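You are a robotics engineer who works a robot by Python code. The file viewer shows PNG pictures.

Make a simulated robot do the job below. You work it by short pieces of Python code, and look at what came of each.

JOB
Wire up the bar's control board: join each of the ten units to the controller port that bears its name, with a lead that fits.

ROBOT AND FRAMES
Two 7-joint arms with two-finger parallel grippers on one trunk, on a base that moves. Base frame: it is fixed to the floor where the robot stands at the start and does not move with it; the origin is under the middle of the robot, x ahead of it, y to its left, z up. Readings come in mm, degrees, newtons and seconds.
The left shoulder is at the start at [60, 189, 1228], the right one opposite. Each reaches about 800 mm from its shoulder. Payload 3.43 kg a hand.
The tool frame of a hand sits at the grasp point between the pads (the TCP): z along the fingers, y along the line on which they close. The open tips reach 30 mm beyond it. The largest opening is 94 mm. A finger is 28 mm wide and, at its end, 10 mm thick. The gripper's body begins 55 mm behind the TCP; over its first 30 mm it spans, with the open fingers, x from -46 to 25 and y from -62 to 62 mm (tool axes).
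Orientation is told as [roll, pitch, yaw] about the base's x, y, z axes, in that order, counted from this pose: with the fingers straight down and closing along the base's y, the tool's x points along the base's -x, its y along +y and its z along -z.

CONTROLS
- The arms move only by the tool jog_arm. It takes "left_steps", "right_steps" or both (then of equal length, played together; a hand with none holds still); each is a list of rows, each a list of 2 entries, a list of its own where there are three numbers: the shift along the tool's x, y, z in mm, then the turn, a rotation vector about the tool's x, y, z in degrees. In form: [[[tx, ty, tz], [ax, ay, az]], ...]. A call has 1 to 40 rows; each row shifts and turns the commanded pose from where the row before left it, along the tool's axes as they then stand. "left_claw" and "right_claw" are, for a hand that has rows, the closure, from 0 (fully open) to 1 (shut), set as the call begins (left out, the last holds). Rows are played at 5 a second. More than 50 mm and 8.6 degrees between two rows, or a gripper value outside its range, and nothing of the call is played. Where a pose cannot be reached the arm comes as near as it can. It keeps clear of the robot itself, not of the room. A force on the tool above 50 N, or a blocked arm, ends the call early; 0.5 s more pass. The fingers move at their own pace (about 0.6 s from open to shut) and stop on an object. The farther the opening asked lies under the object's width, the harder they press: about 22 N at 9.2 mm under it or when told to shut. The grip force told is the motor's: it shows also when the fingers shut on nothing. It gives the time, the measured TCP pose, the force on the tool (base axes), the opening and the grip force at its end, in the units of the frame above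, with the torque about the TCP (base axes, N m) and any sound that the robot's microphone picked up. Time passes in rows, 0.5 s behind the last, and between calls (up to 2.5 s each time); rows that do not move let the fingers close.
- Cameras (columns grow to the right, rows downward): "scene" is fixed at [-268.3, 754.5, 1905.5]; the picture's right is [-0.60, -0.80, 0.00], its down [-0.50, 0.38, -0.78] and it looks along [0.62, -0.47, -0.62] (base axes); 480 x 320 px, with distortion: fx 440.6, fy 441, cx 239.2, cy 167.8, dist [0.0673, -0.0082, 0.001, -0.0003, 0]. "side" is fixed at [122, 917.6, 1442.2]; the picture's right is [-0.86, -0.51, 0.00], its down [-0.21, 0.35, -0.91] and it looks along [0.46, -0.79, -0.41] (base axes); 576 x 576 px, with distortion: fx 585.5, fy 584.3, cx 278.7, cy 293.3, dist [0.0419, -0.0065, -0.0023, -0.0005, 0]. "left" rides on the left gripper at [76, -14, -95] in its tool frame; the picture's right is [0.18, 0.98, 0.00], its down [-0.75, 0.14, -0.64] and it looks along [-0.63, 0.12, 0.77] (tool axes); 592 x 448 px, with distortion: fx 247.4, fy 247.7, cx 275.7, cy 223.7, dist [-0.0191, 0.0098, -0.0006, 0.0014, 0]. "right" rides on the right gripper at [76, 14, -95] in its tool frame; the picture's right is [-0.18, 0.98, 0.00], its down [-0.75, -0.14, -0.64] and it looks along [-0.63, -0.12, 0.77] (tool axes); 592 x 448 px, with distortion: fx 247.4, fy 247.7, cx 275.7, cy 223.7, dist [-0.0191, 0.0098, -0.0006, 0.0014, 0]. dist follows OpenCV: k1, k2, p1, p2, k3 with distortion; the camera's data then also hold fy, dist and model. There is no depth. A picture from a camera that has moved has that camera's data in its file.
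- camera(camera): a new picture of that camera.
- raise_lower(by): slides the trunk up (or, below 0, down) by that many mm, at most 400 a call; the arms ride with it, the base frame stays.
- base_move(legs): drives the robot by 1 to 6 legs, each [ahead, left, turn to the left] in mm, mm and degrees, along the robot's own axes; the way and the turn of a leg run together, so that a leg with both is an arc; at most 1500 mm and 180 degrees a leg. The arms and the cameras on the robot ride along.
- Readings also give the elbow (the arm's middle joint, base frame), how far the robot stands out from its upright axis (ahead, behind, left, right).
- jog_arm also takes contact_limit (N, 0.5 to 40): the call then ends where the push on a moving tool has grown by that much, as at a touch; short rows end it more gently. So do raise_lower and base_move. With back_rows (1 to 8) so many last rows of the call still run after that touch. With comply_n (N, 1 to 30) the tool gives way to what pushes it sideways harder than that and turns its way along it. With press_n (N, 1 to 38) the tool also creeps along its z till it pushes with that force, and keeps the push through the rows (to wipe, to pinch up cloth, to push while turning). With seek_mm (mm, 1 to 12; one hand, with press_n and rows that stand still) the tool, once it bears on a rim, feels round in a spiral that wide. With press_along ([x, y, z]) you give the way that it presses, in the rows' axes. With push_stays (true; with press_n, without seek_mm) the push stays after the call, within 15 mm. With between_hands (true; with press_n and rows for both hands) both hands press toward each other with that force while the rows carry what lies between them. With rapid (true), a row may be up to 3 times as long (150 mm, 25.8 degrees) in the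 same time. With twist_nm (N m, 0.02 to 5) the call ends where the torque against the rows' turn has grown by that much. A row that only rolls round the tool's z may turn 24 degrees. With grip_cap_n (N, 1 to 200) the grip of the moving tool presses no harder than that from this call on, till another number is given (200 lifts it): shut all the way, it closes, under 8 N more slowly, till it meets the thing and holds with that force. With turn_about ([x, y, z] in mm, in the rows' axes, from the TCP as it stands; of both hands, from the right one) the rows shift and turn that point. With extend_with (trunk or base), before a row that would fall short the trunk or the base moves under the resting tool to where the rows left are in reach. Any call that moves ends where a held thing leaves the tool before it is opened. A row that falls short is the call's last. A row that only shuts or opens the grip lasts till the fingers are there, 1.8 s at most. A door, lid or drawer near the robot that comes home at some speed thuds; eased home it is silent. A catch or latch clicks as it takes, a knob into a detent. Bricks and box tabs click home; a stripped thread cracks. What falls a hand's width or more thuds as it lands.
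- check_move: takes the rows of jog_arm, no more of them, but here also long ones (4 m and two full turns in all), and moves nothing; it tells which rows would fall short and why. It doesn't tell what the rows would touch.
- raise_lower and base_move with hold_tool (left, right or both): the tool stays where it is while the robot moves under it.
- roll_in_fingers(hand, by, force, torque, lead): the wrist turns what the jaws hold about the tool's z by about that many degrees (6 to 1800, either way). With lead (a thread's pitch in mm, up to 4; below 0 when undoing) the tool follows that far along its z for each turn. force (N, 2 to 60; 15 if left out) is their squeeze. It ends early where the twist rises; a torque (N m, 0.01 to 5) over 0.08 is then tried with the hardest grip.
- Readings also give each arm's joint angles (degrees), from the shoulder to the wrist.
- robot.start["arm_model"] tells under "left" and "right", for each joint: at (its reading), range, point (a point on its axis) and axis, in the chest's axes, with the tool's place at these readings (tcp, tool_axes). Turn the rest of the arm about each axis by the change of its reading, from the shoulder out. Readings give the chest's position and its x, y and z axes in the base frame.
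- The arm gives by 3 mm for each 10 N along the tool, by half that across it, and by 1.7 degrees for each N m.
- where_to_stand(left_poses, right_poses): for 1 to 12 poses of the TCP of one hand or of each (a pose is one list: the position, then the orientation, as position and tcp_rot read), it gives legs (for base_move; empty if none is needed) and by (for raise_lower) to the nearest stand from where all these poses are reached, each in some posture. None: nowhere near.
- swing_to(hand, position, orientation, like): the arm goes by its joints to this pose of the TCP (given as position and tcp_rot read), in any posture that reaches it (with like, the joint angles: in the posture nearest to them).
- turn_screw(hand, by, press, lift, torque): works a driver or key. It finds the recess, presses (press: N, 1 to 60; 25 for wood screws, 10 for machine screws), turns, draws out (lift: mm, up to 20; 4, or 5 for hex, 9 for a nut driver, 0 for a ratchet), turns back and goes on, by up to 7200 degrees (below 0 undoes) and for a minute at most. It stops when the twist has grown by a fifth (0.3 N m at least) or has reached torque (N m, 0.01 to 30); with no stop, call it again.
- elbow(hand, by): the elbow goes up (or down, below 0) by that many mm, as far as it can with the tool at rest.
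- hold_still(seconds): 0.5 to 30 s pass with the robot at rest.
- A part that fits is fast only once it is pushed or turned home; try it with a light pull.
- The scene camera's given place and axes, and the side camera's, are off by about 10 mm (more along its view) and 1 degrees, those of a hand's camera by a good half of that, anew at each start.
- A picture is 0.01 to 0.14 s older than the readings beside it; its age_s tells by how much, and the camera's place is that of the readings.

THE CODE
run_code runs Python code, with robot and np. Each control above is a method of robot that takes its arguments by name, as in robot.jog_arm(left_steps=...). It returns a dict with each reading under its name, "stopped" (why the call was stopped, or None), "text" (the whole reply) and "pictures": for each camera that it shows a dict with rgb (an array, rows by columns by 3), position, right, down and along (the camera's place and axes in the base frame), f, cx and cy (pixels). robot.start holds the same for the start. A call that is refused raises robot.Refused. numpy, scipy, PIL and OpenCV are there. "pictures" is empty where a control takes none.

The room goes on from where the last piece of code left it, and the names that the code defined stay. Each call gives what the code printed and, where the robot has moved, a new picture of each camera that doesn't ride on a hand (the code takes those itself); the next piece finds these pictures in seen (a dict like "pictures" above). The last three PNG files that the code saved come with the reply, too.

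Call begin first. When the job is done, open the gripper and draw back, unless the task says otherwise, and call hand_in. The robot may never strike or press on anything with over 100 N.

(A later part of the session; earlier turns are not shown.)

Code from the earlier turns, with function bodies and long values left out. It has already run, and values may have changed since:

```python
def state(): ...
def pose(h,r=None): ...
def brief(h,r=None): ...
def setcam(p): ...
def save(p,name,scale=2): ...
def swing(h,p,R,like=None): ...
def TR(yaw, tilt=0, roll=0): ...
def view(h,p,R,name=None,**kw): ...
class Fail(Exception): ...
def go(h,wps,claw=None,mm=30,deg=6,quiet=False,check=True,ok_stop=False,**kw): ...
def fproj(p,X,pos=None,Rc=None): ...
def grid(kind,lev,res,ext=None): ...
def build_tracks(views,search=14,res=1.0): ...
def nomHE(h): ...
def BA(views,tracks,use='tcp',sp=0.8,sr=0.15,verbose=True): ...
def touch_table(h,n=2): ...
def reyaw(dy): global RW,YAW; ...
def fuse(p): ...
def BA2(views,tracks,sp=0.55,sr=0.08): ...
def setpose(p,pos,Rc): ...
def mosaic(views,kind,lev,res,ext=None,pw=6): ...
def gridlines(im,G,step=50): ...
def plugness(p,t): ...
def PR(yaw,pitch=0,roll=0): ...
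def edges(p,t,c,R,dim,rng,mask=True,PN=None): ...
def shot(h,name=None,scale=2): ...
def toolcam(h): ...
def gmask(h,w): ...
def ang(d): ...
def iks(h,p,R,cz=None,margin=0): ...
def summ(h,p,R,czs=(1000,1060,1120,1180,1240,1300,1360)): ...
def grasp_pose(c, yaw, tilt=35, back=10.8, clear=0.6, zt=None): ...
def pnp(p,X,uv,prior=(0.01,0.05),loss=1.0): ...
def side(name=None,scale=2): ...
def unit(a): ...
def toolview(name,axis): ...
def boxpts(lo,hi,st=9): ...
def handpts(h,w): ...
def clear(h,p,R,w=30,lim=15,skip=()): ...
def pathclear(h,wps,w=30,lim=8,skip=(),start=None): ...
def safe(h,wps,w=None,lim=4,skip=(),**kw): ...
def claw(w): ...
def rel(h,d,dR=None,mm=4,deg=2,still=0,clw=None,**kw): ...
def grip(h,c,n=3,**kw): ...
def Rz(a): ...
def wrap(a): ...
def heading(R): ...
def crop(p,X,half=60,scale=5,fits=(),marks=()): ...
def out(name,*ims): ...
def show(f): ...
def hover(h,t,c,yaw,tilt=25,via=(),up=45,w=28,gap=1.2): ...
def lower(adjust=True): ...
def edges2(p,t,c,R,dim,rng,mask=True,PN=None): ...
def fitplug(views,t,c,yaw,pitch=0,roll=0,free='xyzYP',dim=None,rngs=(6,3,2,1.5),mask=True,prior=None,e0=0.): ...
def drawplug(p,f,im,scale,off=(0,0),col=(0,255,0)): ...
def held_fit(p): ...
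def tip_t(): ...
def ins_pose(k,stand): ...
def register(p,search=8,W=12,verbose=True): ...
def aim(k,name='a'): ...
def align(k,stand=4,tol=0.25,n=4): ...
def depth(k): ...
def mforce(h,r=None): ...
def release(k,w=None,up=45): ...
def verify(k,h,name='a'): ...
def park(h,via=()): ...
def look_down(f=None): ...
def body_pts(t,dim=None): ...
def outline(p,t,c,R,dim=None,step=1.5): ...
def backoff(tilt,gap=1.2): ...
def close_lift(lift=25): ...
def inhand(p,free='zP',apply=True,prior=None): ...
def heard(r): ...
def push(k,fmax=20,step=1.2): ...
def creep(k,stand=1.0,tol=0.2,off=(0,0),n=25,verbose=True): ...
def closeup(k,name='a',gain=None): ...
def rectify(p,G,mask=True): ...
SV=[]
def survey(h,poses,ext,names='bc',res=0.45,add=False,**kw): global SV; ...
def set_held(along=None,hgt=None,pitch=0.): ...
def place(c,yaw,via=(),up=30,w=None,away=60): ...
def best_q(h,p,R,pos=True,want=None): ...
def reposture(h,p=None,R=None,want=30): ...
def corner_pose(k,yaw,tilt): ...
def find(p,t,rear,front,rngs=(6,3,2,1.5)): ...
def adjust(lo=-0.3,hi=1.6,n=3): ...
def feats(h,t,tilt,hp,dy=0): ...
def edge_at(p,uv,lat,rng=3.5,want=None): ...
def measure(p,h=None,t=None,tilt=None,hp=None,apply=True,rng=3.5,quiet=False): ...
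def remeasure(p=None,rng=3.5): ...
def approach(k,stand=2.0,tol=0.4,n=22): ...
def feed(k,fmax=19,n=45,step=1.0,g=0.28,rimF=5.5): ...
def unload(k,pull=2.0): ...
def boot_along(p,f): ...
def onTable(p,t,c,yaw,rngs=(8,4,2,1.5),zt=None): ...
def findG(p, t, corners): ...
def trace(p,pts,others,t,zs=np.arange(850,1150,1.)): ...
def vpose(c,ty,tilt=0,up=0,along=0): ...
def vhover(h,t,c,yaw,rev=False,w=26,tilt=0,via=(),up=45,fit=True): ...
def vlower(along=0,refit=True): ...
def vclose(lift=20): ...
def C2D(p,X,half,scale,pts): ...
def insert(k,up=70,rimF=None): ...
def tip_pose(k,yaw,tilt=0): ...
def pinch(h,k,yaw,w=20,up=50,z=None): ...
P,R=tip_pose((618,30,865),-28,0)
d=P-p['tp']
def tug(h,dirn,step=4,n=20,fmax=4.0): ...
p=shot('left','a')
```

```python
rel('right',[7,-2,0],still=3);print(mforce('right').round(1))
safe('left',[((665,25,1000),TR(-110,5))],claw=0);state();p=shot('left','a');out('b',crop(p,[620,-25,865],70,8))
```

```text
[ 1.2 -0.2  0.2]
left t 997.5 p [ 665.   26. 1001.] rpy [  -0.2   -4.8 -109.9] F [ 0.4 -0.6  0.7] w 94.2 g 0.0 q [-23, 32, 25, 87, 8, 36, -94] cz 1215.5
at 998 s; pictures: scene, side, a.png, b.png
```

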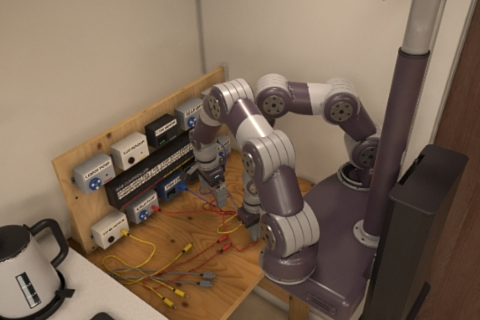

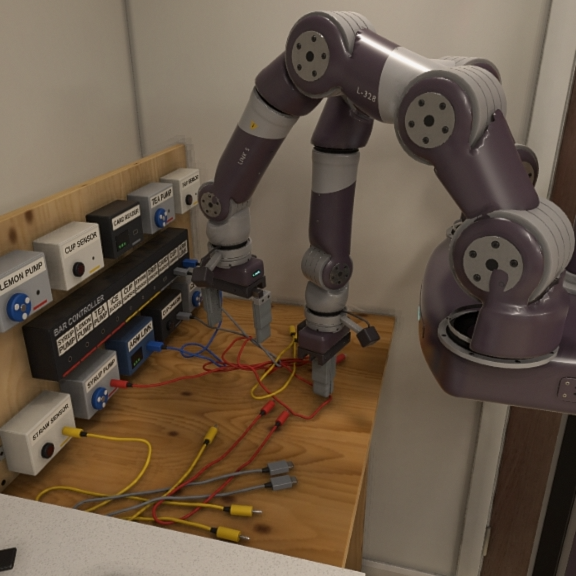

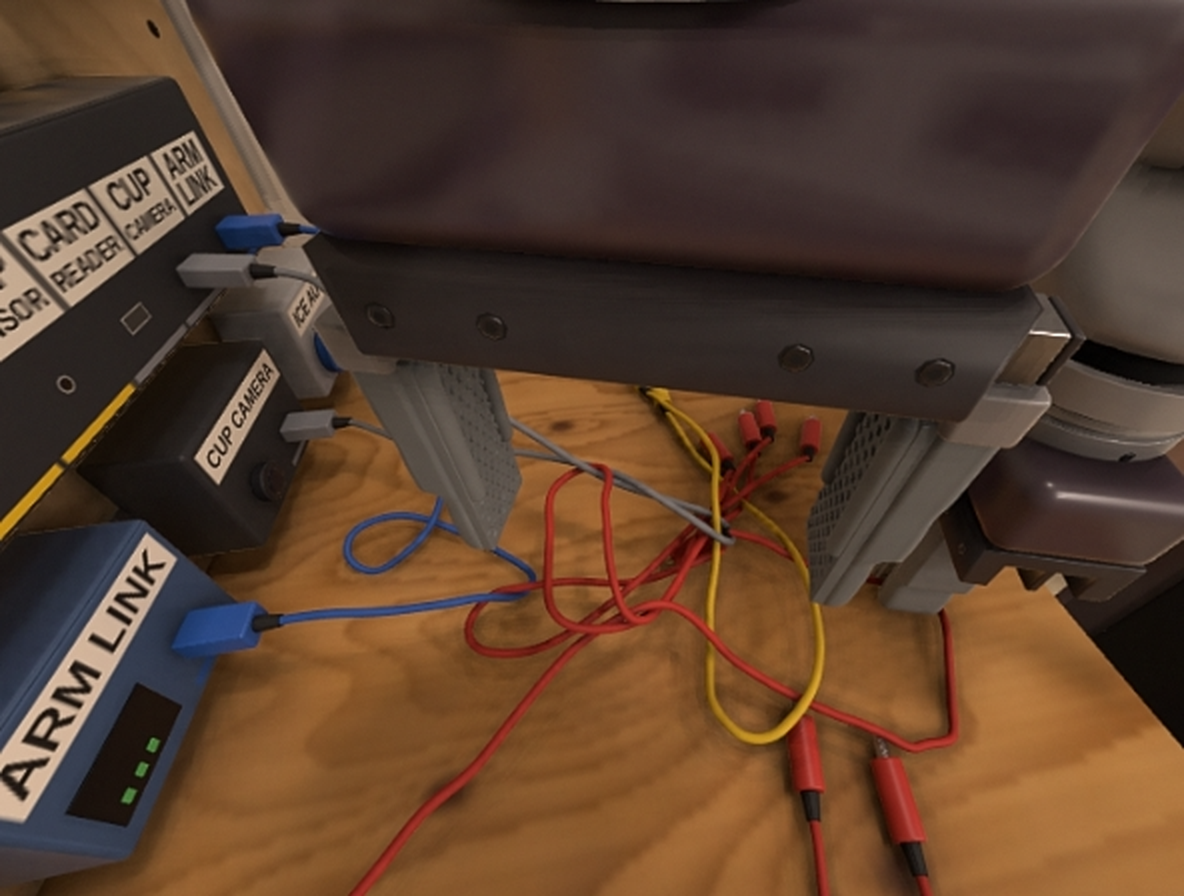

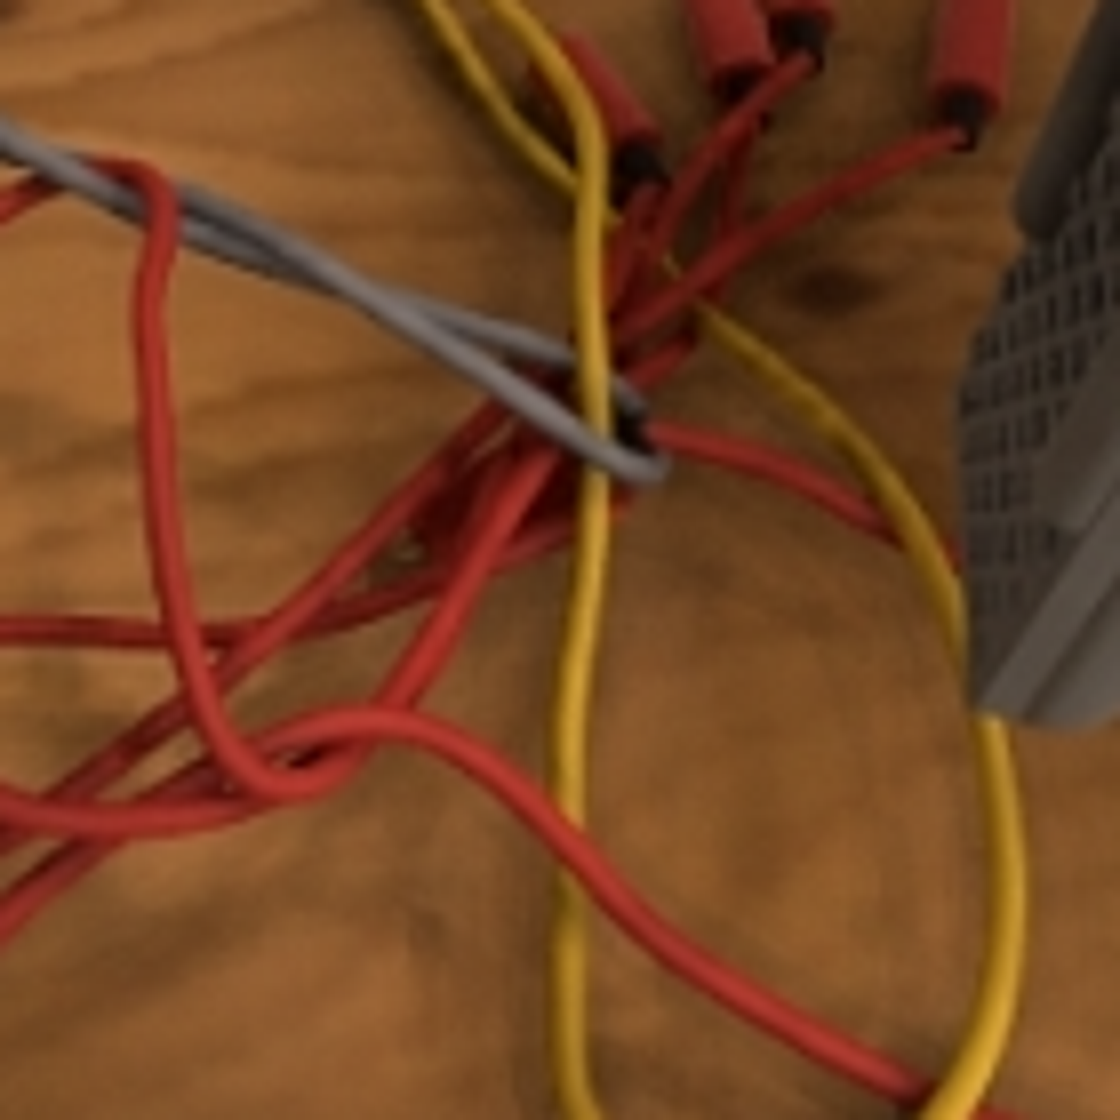

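```python
safe('left',[((700,190,1060),TR(-95,25))],claw=0,quiet=True)
P,R=tip_pose((565,-10,935),-18,-10);r=go('right',[(P,R)],mm=5,contact_limit=3,ok_stop=True);print(mforce('right').round(1))
P,R=tip_pose((605,-22,985),-18,-15);r=go('right',[(P,R)],mm=5,contact_limit=3,ok_stop=True);print(mforce('right').round(1))
state();p=shot('left','a');out('b',crop(p,[640,-25,910],80,7));shot('right','c')
```

```text
right t 1004.2 p [569.5 -14.6 964. ] rpy [  0.5  10.  -18.1] F [ 0.1  0.4 -0.4] w 3.2 g 21.8 q [-24, 30, 28, 103, 16, 27, 28] cz 1216.8 
[ 0.1  0.4 -0.4]
right t 1008.0 p [ 613.5  -20.3 1014.3] rpy [ -0.4  15.1 -18.3] F [ 0.2 -0.3 -0.2] w 3.2 g 21.9 q [-20, 32, 20, 95, 12, 46, 28] cz 1216.8 
[ 0.2 -0.3 -0.2]
at 1009 s; pictures: scene, side, a.png, b.png, c.png
```

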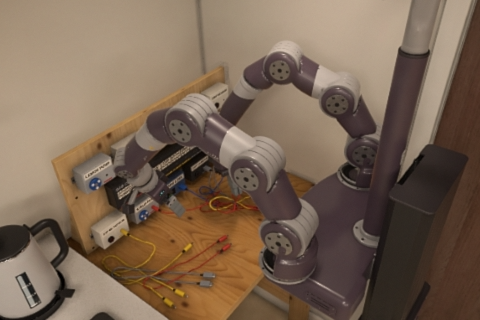

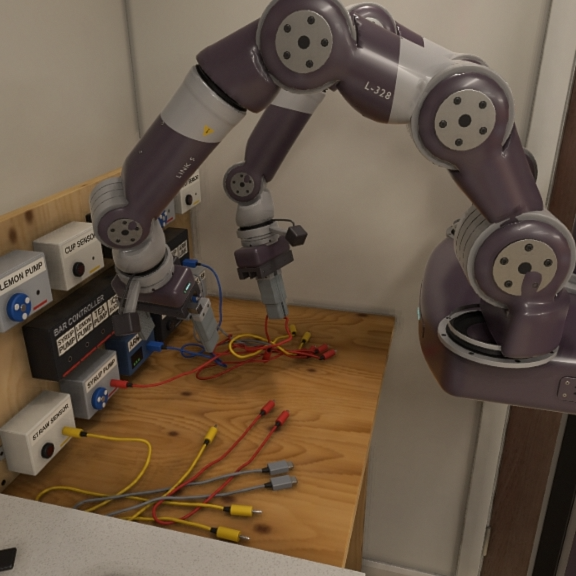

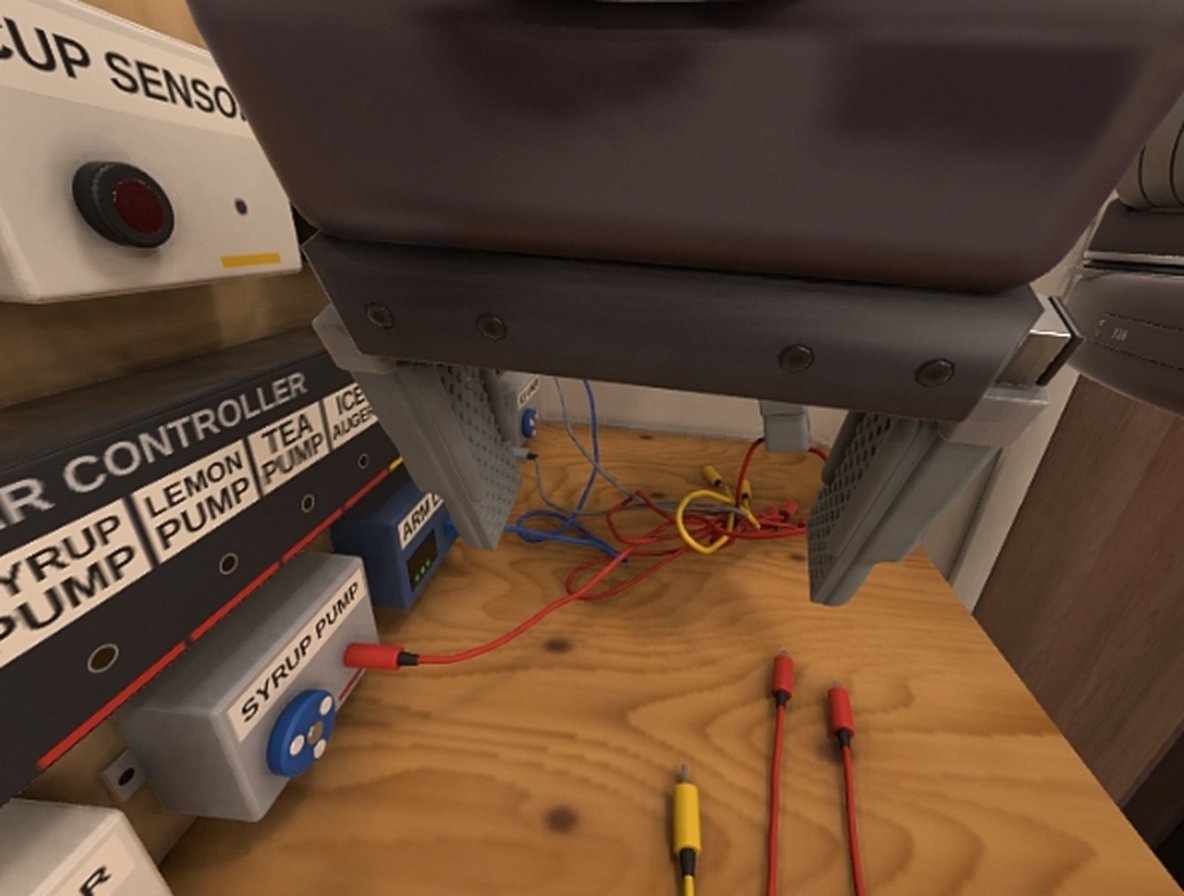

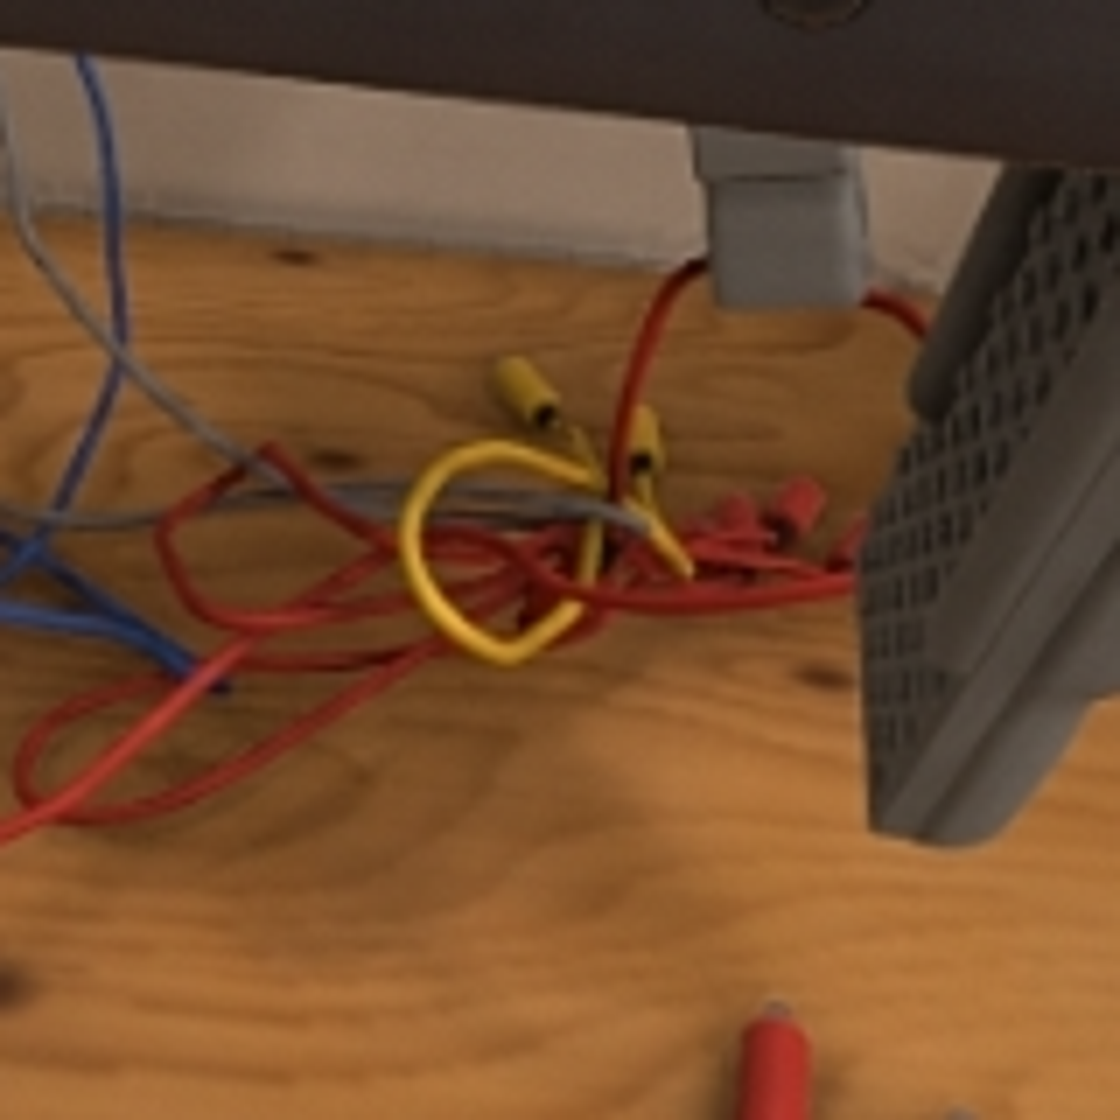

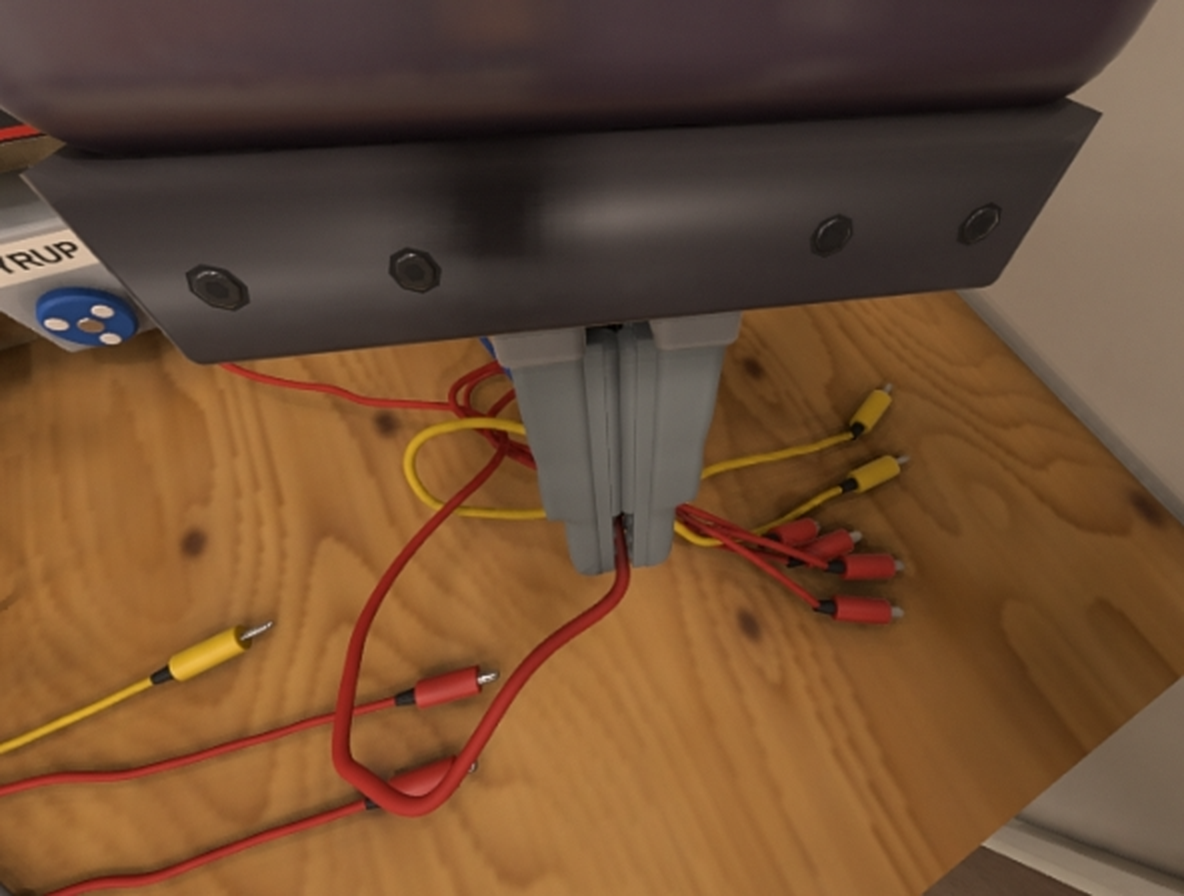

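```python
safe('left',[((660,85,975),TR(-105,22))],claw=0);state();p=shot('left','a');out('b',crop(p,[635,-25,885],60,9))
```

```text
left t 1010.3 p [663.7  84.3 973.5] rpy [  -0.2  -22.  -104.8] F [-0.7 -0.9 -0.2] w 94.2 g 0.0 q [-6, 33, 33, 86, 37, 38, -130] cz 1221.8
at 1011 s; pictures: scene, side, a.png, b.png
```

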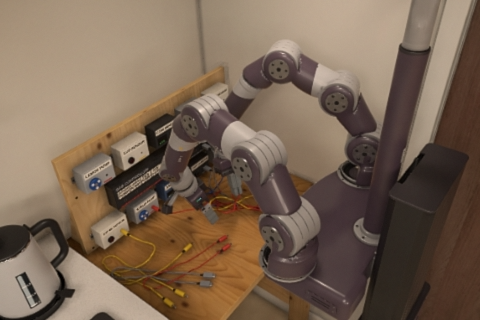

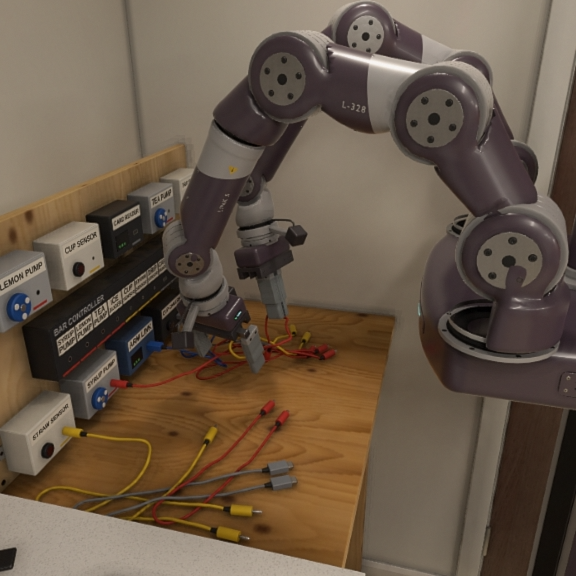

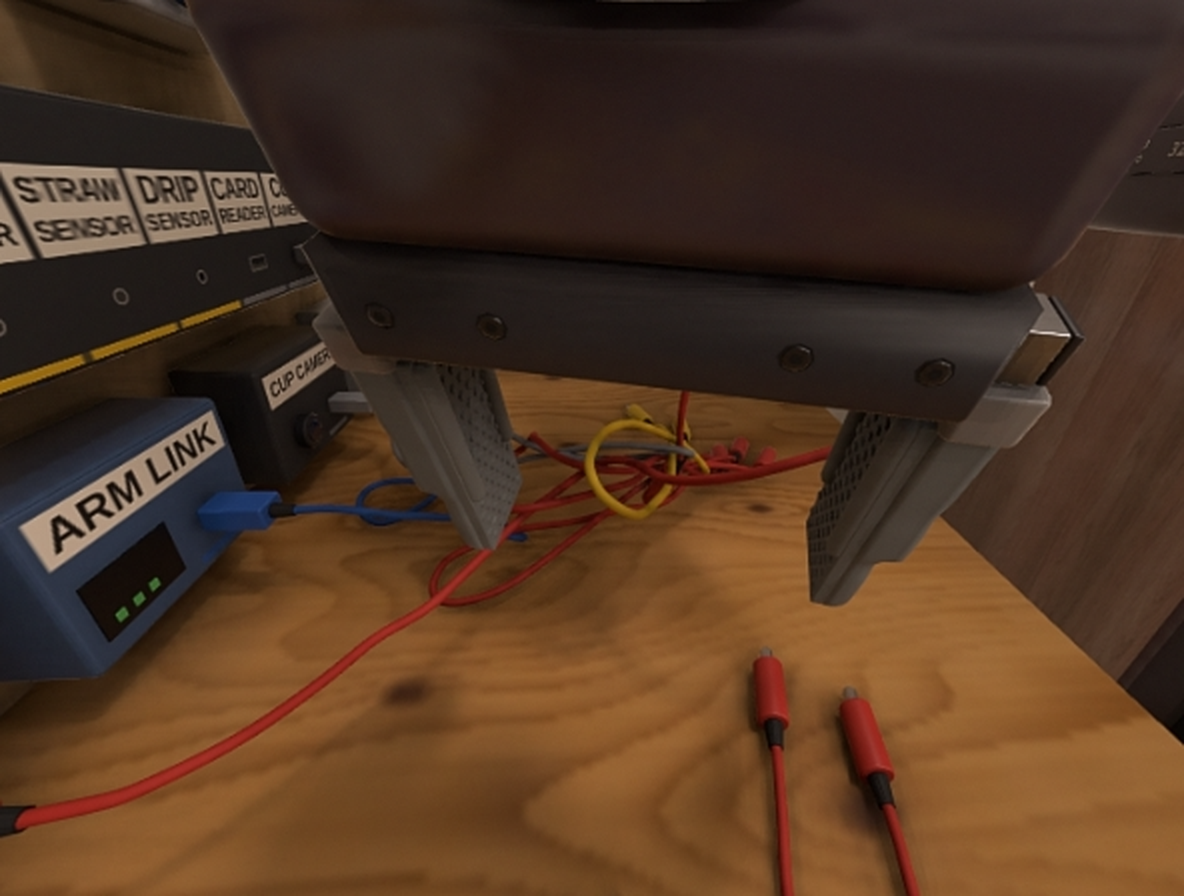

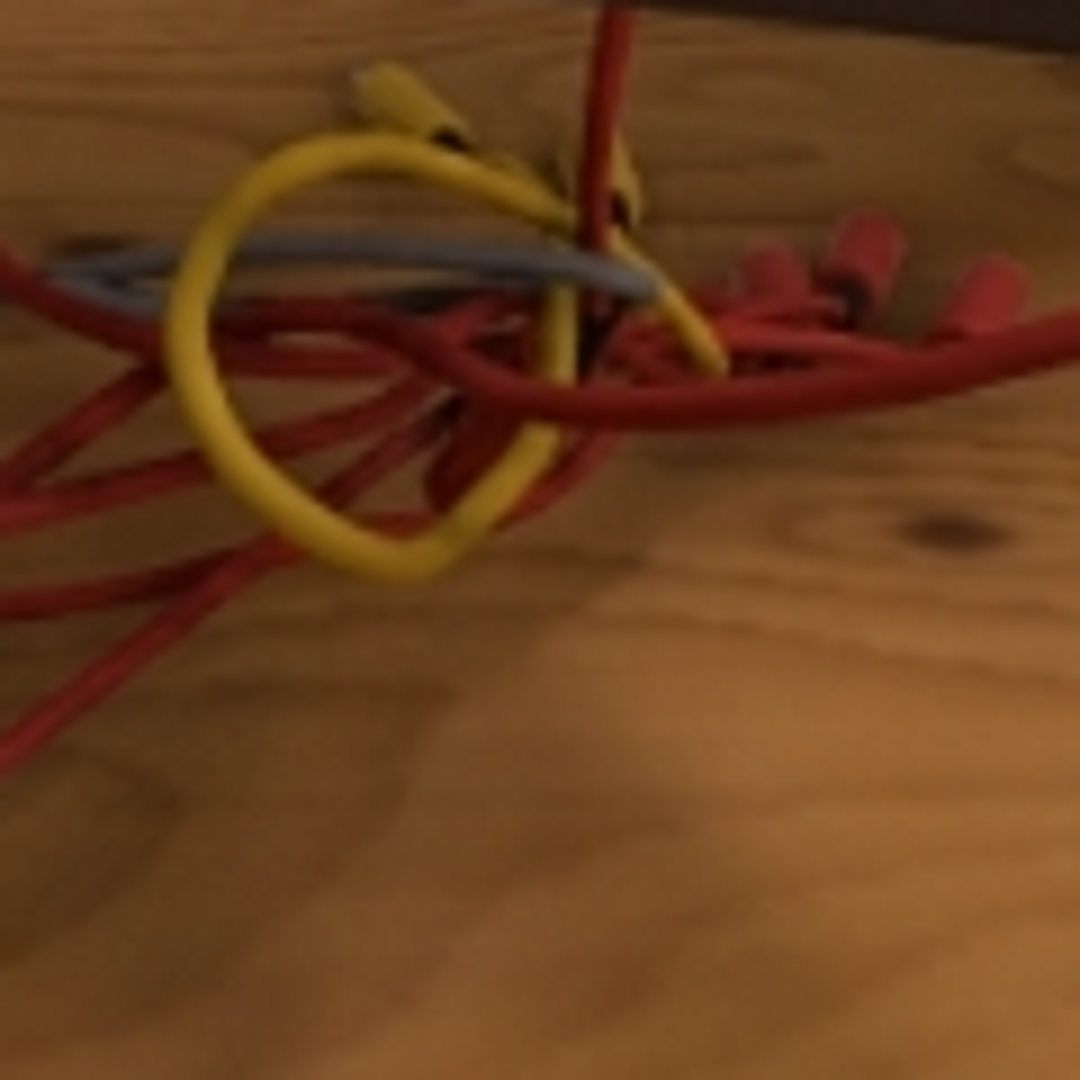

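```python
park('left',via=[((680,170,1060),TR(-60,10))])
P,R=tip_pose((570,-25,930),-18,-8);r=go('right',[(P,R)],mm=8,contact_limit=3,ok_stop=True)
P,R=tip_pose((548,-20,862),-18,0);r=go('right',[(P,R)],mm=5,contact_limit=3,ok_stop=True);print(mforce('right').round(1))
grip('right',claw(20),4);r=rel('right',[0,0,70],mm=6,contact_limit=3)
survey('right',[((600,-40,1010),TR(0,0)),((620,-150,1000),TR(0,0))],(480,830,-290,130),names='')
out('b',crop(SV[0],[640,-30,865],120,5));out('c',crop(SV[1],[620,-130,860],120,5))
```

```text
left t 1015.1 p [ 606.9  250.1 1141.7] rpy [ 0.1 -5.3 -0.1] F [ 0.  -0.2 -0.6] w 94.2 g 0.1 q [8, 2, 19, 114, 1, 39, -9] cz 1222.9 
right t 1018.2 p [574.5 -28.1 959.8] rpy [  0.2   8.1 -17.7] F [-0.6  0.8 -0.8] w 3.2 g 21.5 q [-23, 30, 29, 103, 13, 24, 28] cz 1222.9 
right t 1022.2 p [548.  -19.4 890.3] rpy [  0.2   0.  -18. ] F [1.4 0.8 0.4] w 3.2 g 21.8 q [-30, 39, 32, 106, 4, 2, 44] cz 1222.9 
[1.4 0.8 0.4]
[395, 396]
right t 1030.7 p [ 619.8 -152.5 1001. ] rpy [-0.3  0.3  0.1] F [ 0.3  0.8 -0.5] w 94.0 g 0.0 q [-4, 25, 23, 110, -1, 22, 4] cz 1222.9
at 1031 s; pictures: scene, side, a.png, b.png, c.png
```

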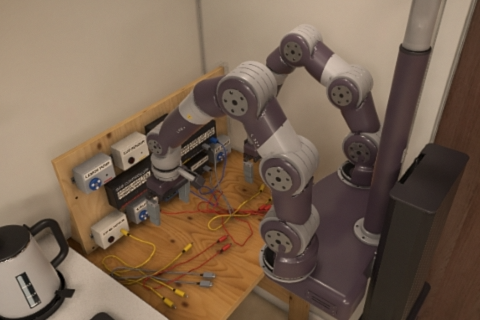

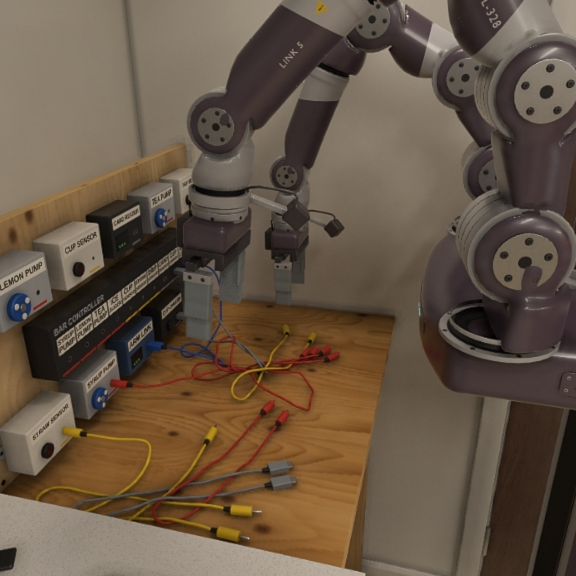

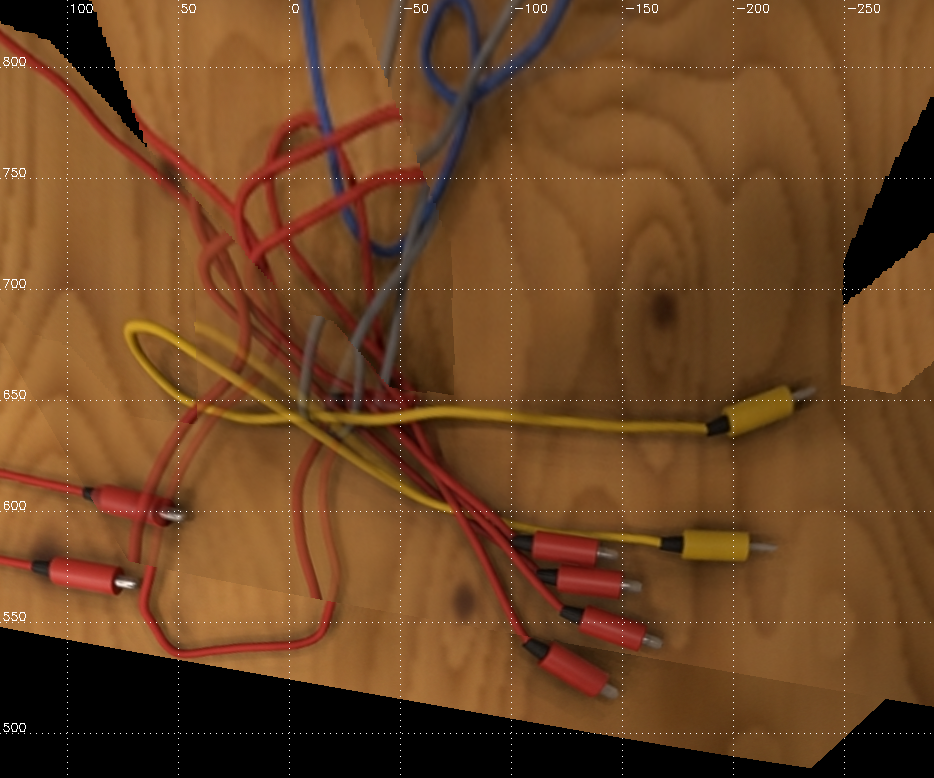

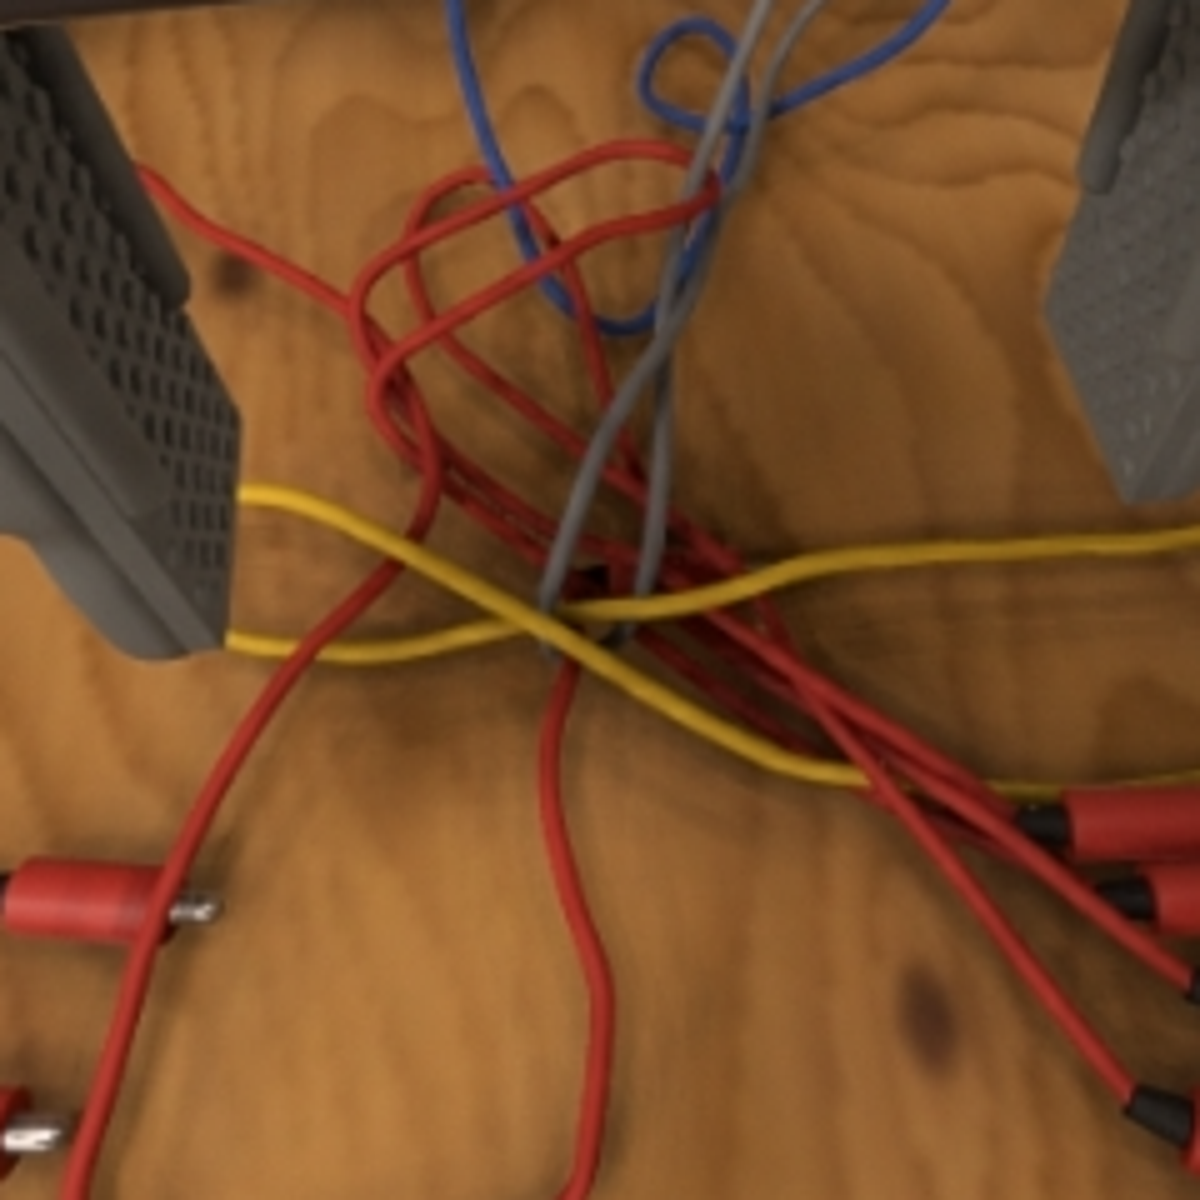

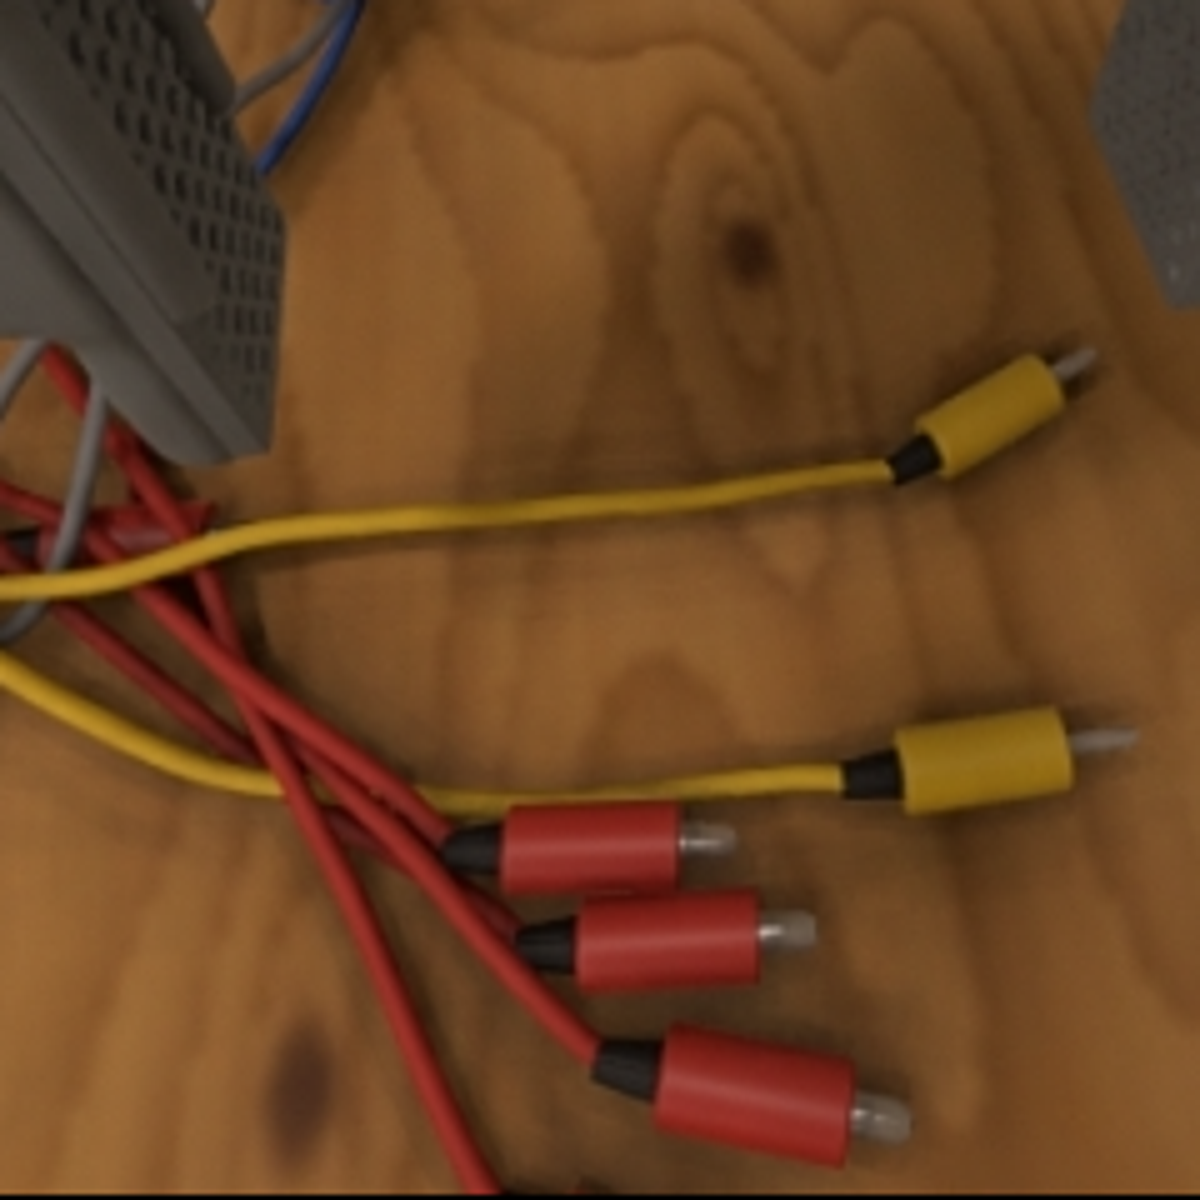

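```python
pts=C2D(SV[0],[640,-30,865],120,5,[(568,680),(548,740),(555,830),(585,930),(603,1010),(595,1130)])
trace(SV[0],[tuple(np.round(q,1)) for q in pts],[SV[1]],'R',zs=np.arange(850,930,1.))
pts=C2D(SV[0],[640,-30,865],120,5,[(450,575),(560,640),(680,715),(400,650)])
trace(SV[0],[tuple(np.round(q,1)) for q in pts],[SV[1]],'Y',zs=np.arange(850,930,1.))
pts=C2D(SV[0],[640,-30,865],120,5,[(330,625),(230,760),(160,910),(100,1100)])
trace(SV[0],[tuple(np.round(q,1)) for q in pts],[SV[1]],'R',zs=np.arange(850,930,1.))
```

```text
(np.float64(572.9), np.float64(611.7)) [622. -22. 871.] 1.0
(np.float64(564.9), np.float64(635.7)) [611. -17. 873.] 1.0
(np.float64(567.7), np.float64(671.7)) [595. -17. 875.] 1.0
(np.float64(579.7), np.float64(711.7)) [578. -20. 877.] 1.0
(np.float64(586.9), np.float64(743.7)) [567. -22. 873.] 1.0
(np.float64(583.7), np.float64(791.7)) [553. -18. 850.] 0.0
(np.float64(525.7), np.float64(569.7)) [643.  -1. 880.] 0.6
(np.float64(569.7), np.float64(595.7)) [631. -21. 871.] 0.6
(np.float64(617.7), np.float64(625.7)) [616. -42. 860.] 0.6
(np.float64(505.7), np.float64(599.7)) [641.  13. 856.] 0.4
(np.float64(477.7), np.float64(589.7)) [640.  23. 874.] 0.7
(np.float64(437.7), np.float64(643.7)) [617.  40. 873.] 0.9
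(np.float64(409.7), np.float64(703.7)) [594.  50. 871.] 1.0
(np.float64(385.7), np.float64(779.7)) [572.  65. 850.] 0.0
at 1031 s; pictures: none, as the robot has not moved
```

```python
safe('right',[((600,-40,980),TR(0,0))],claw=claw(20),quiet=True)
pinch('right',(596,-17),-3,w=20,up=40,z=868)
P,R=tip_pose((606,12,868),-45,0);r=go('right',[(P,R)],mm=4,contact_limit=3,ok_stop=True)
P,R=tip_pose((618,38,869),-68,0);r=go('right',[(P,R)],mm=4,contact_limit=3,ok_stop=True);print(mforce('right').round(1))
tug('right',[-0.2,1,0],5,10,3.5);state();shot('right','b');p=side();out('c',crop(p,[630,-20,860],70,7))
```

```text
right t 1036.4 p [597.  -15.6 899. ] rpy [ 0.3  0.4 -2.8] F [-0.5  0.7 -0.3] w 19.6 g 0.0 q [-26, 42, 28, 99, 2, 11, 26] cz 1221.4 
right t 1037.9 p [596.8 -15.8 899.2] rpy [ 0.6  0.  -2.7] F [ 0.5  0.1 -0.3] w 2.9 g 21.4 q [-26, 41, 28, 99, 3, 11, 26] cz 1221.4 
right t 1040.0 p [604.1  12.  895.9] rpy [ -0.4   0.  -45.3] F [ 0.4 -0.2 -0.1] w 2.9 g 22.1 q [-30, 45, 26, 95, 0, 14, 75] cz 1221.4 
right t 1042.5 p [619.6  37.4 899.1] rpy [  0.1   0.1 -67.8] F [ 0.2 -1.5  0.3] w 2.9 g 22.0 q [-32, 48, 23, 90, 0, 18, 99] cz 1221.4 
[ 0.2 -1.5  0.3]
[1.5, 1.3, 2.0, 3.3, 2.5, 3.6]
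right t 1050.3 p [612.7  65.7 899.5] rpy [  0.2   0.1 -67.8] F [ 2.9 -3.4  0.6] w 2.9 g 22.4 q [-36, 49, 22, 88, 0, 20, 104] cz 1222.0
at 1051 s; pictures: scene, side, a.png, b.png, c.png
```

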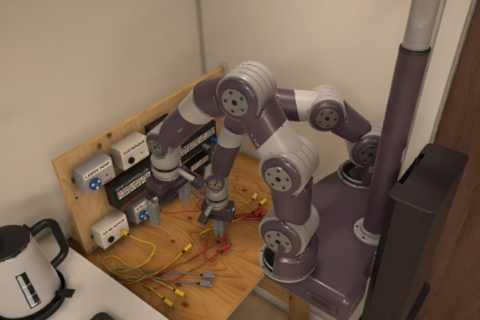

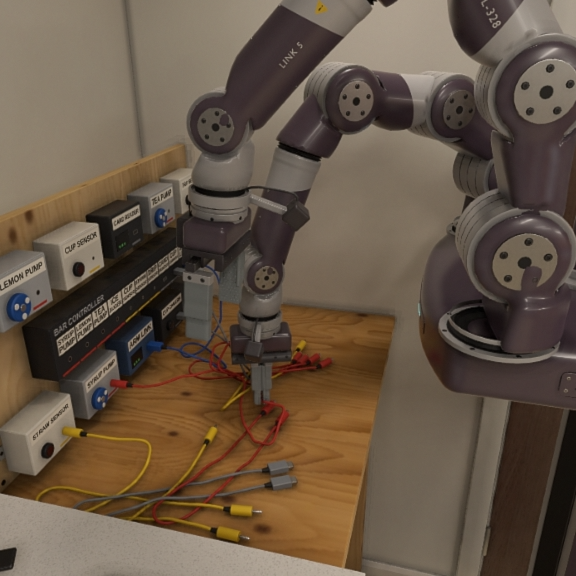

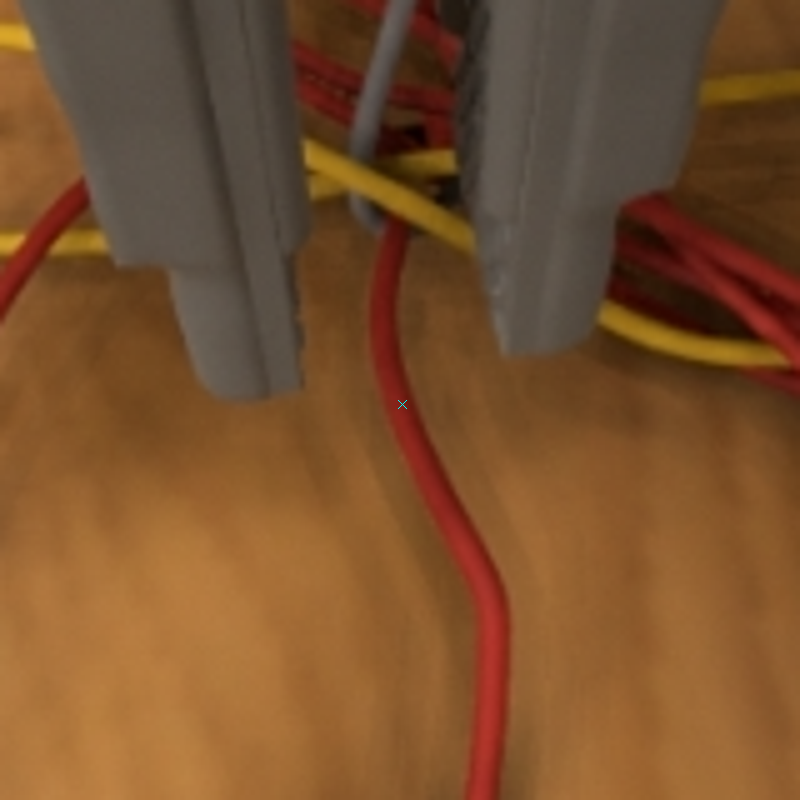

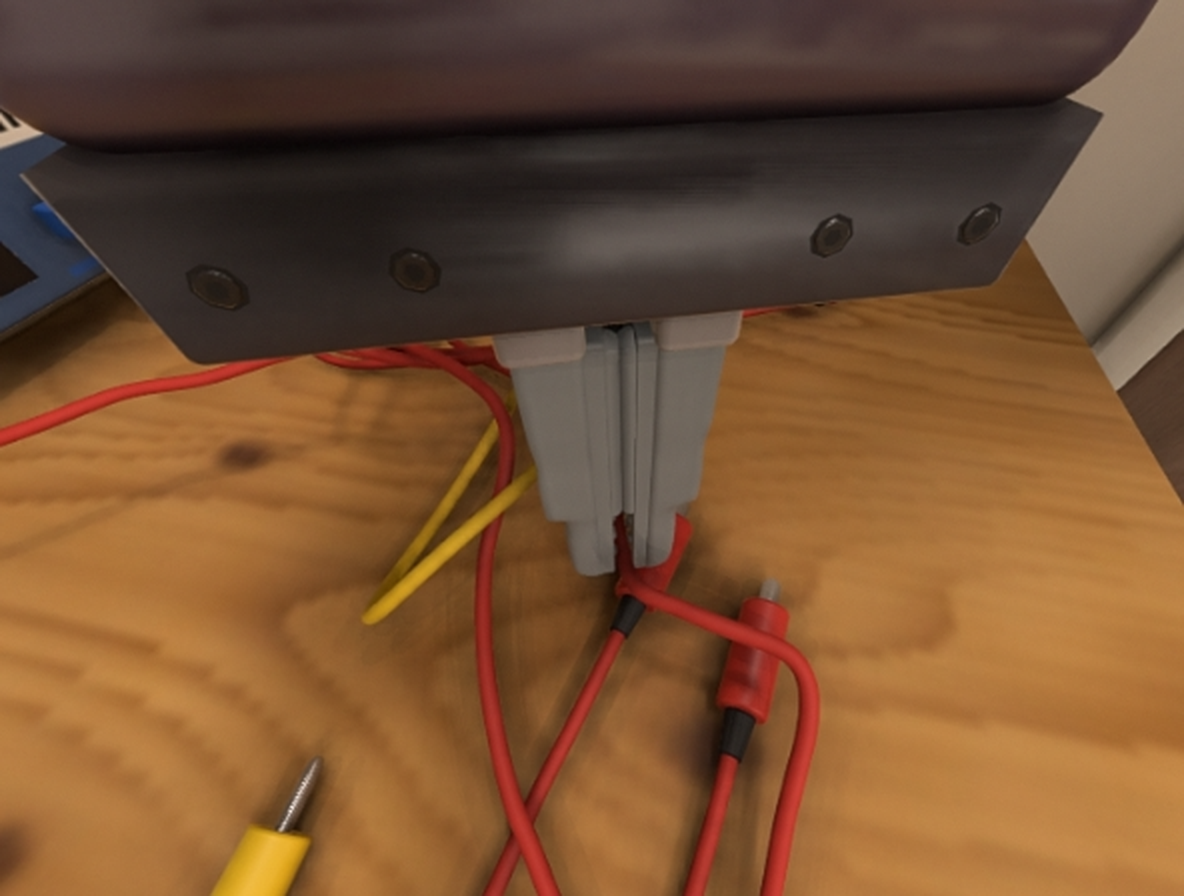

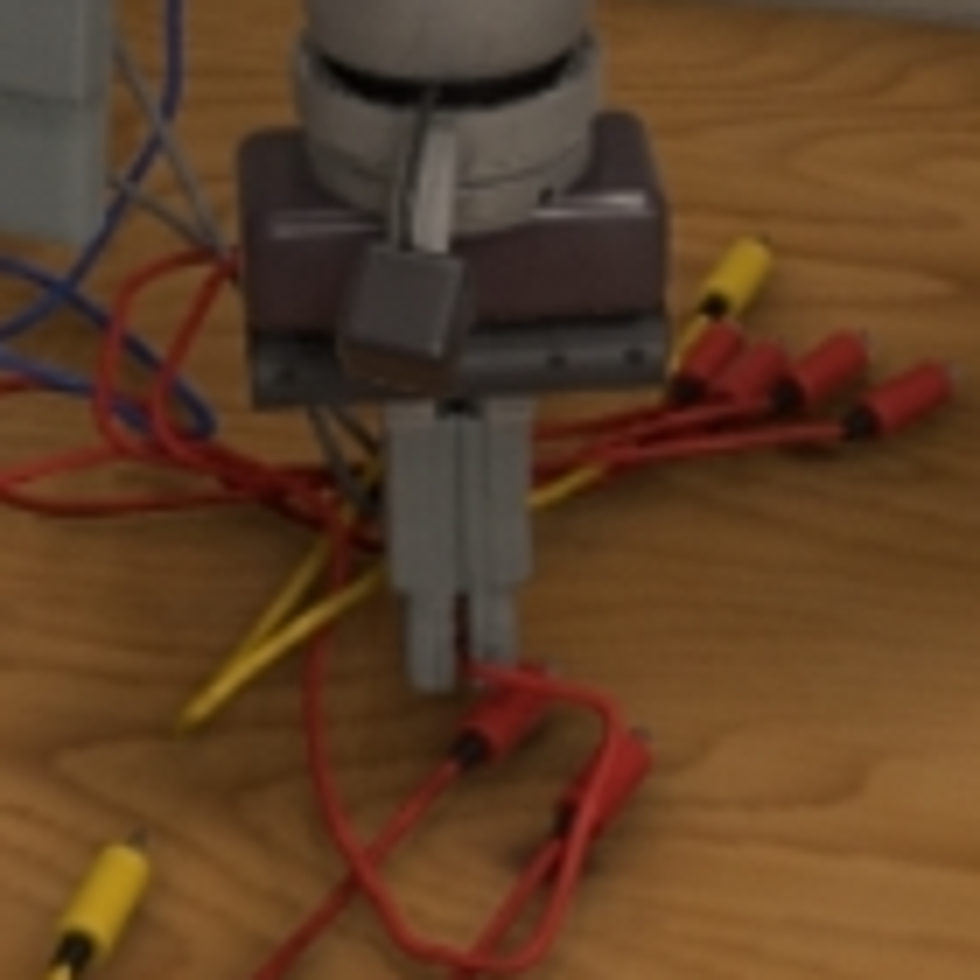

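```python
P,R=tip_pose((622,25,870),-55,0);r=go('right',[(P,R)],mm=6)
P,R=tip_pose((604,-22,868),-10,0);r=go('right',[(P,R)],mm=5,contact_limit=3,ok_stop=True)
grip('right',claw(20),4);r=rel('right',[0,0,70],mm=6,contact_limit=3)
survey('right',[((610,-20,1000),TR(0,0)),((620,-140,1000),TR(0,0))],(480,830,-290,130),names='')
out('b',crop(SV[0],[640,-20,865],110,5));out('c',crop(SV[1],[610,-120,860],120,5))
```

```text
right t 1053.0 p [621.3  26.6 898.2] rpy [ -0.1   0.3 -55.3] F [ 1.1  0.3 -0.1] w 2.9 g 22.1 q [-30, 47, 24, 91, 0, 18, 85] cz 1222.0 
right t 1055.7 p [603.2 -22.  899.5] rpy [ -0.    0.1 -10. ] F [-0.2 -0.3  0. ] w 2.9 g 21.8 q [-25, 42, 28, 98, 0, 12, 35] cz 1222.0 
[399, 400]
right t 1063.6 p [ 618.5 -140.7  998.2] rpy [ 0.1  0.1 -0.1] F [-0.8  0.5 -0.2] w 94.0 g 0.1 q [-6, 25, 25, 109, 0, 22, 5] cz 1223.2
at 1064 s; pictures: scene, side, a.png, b.png, c.png
```

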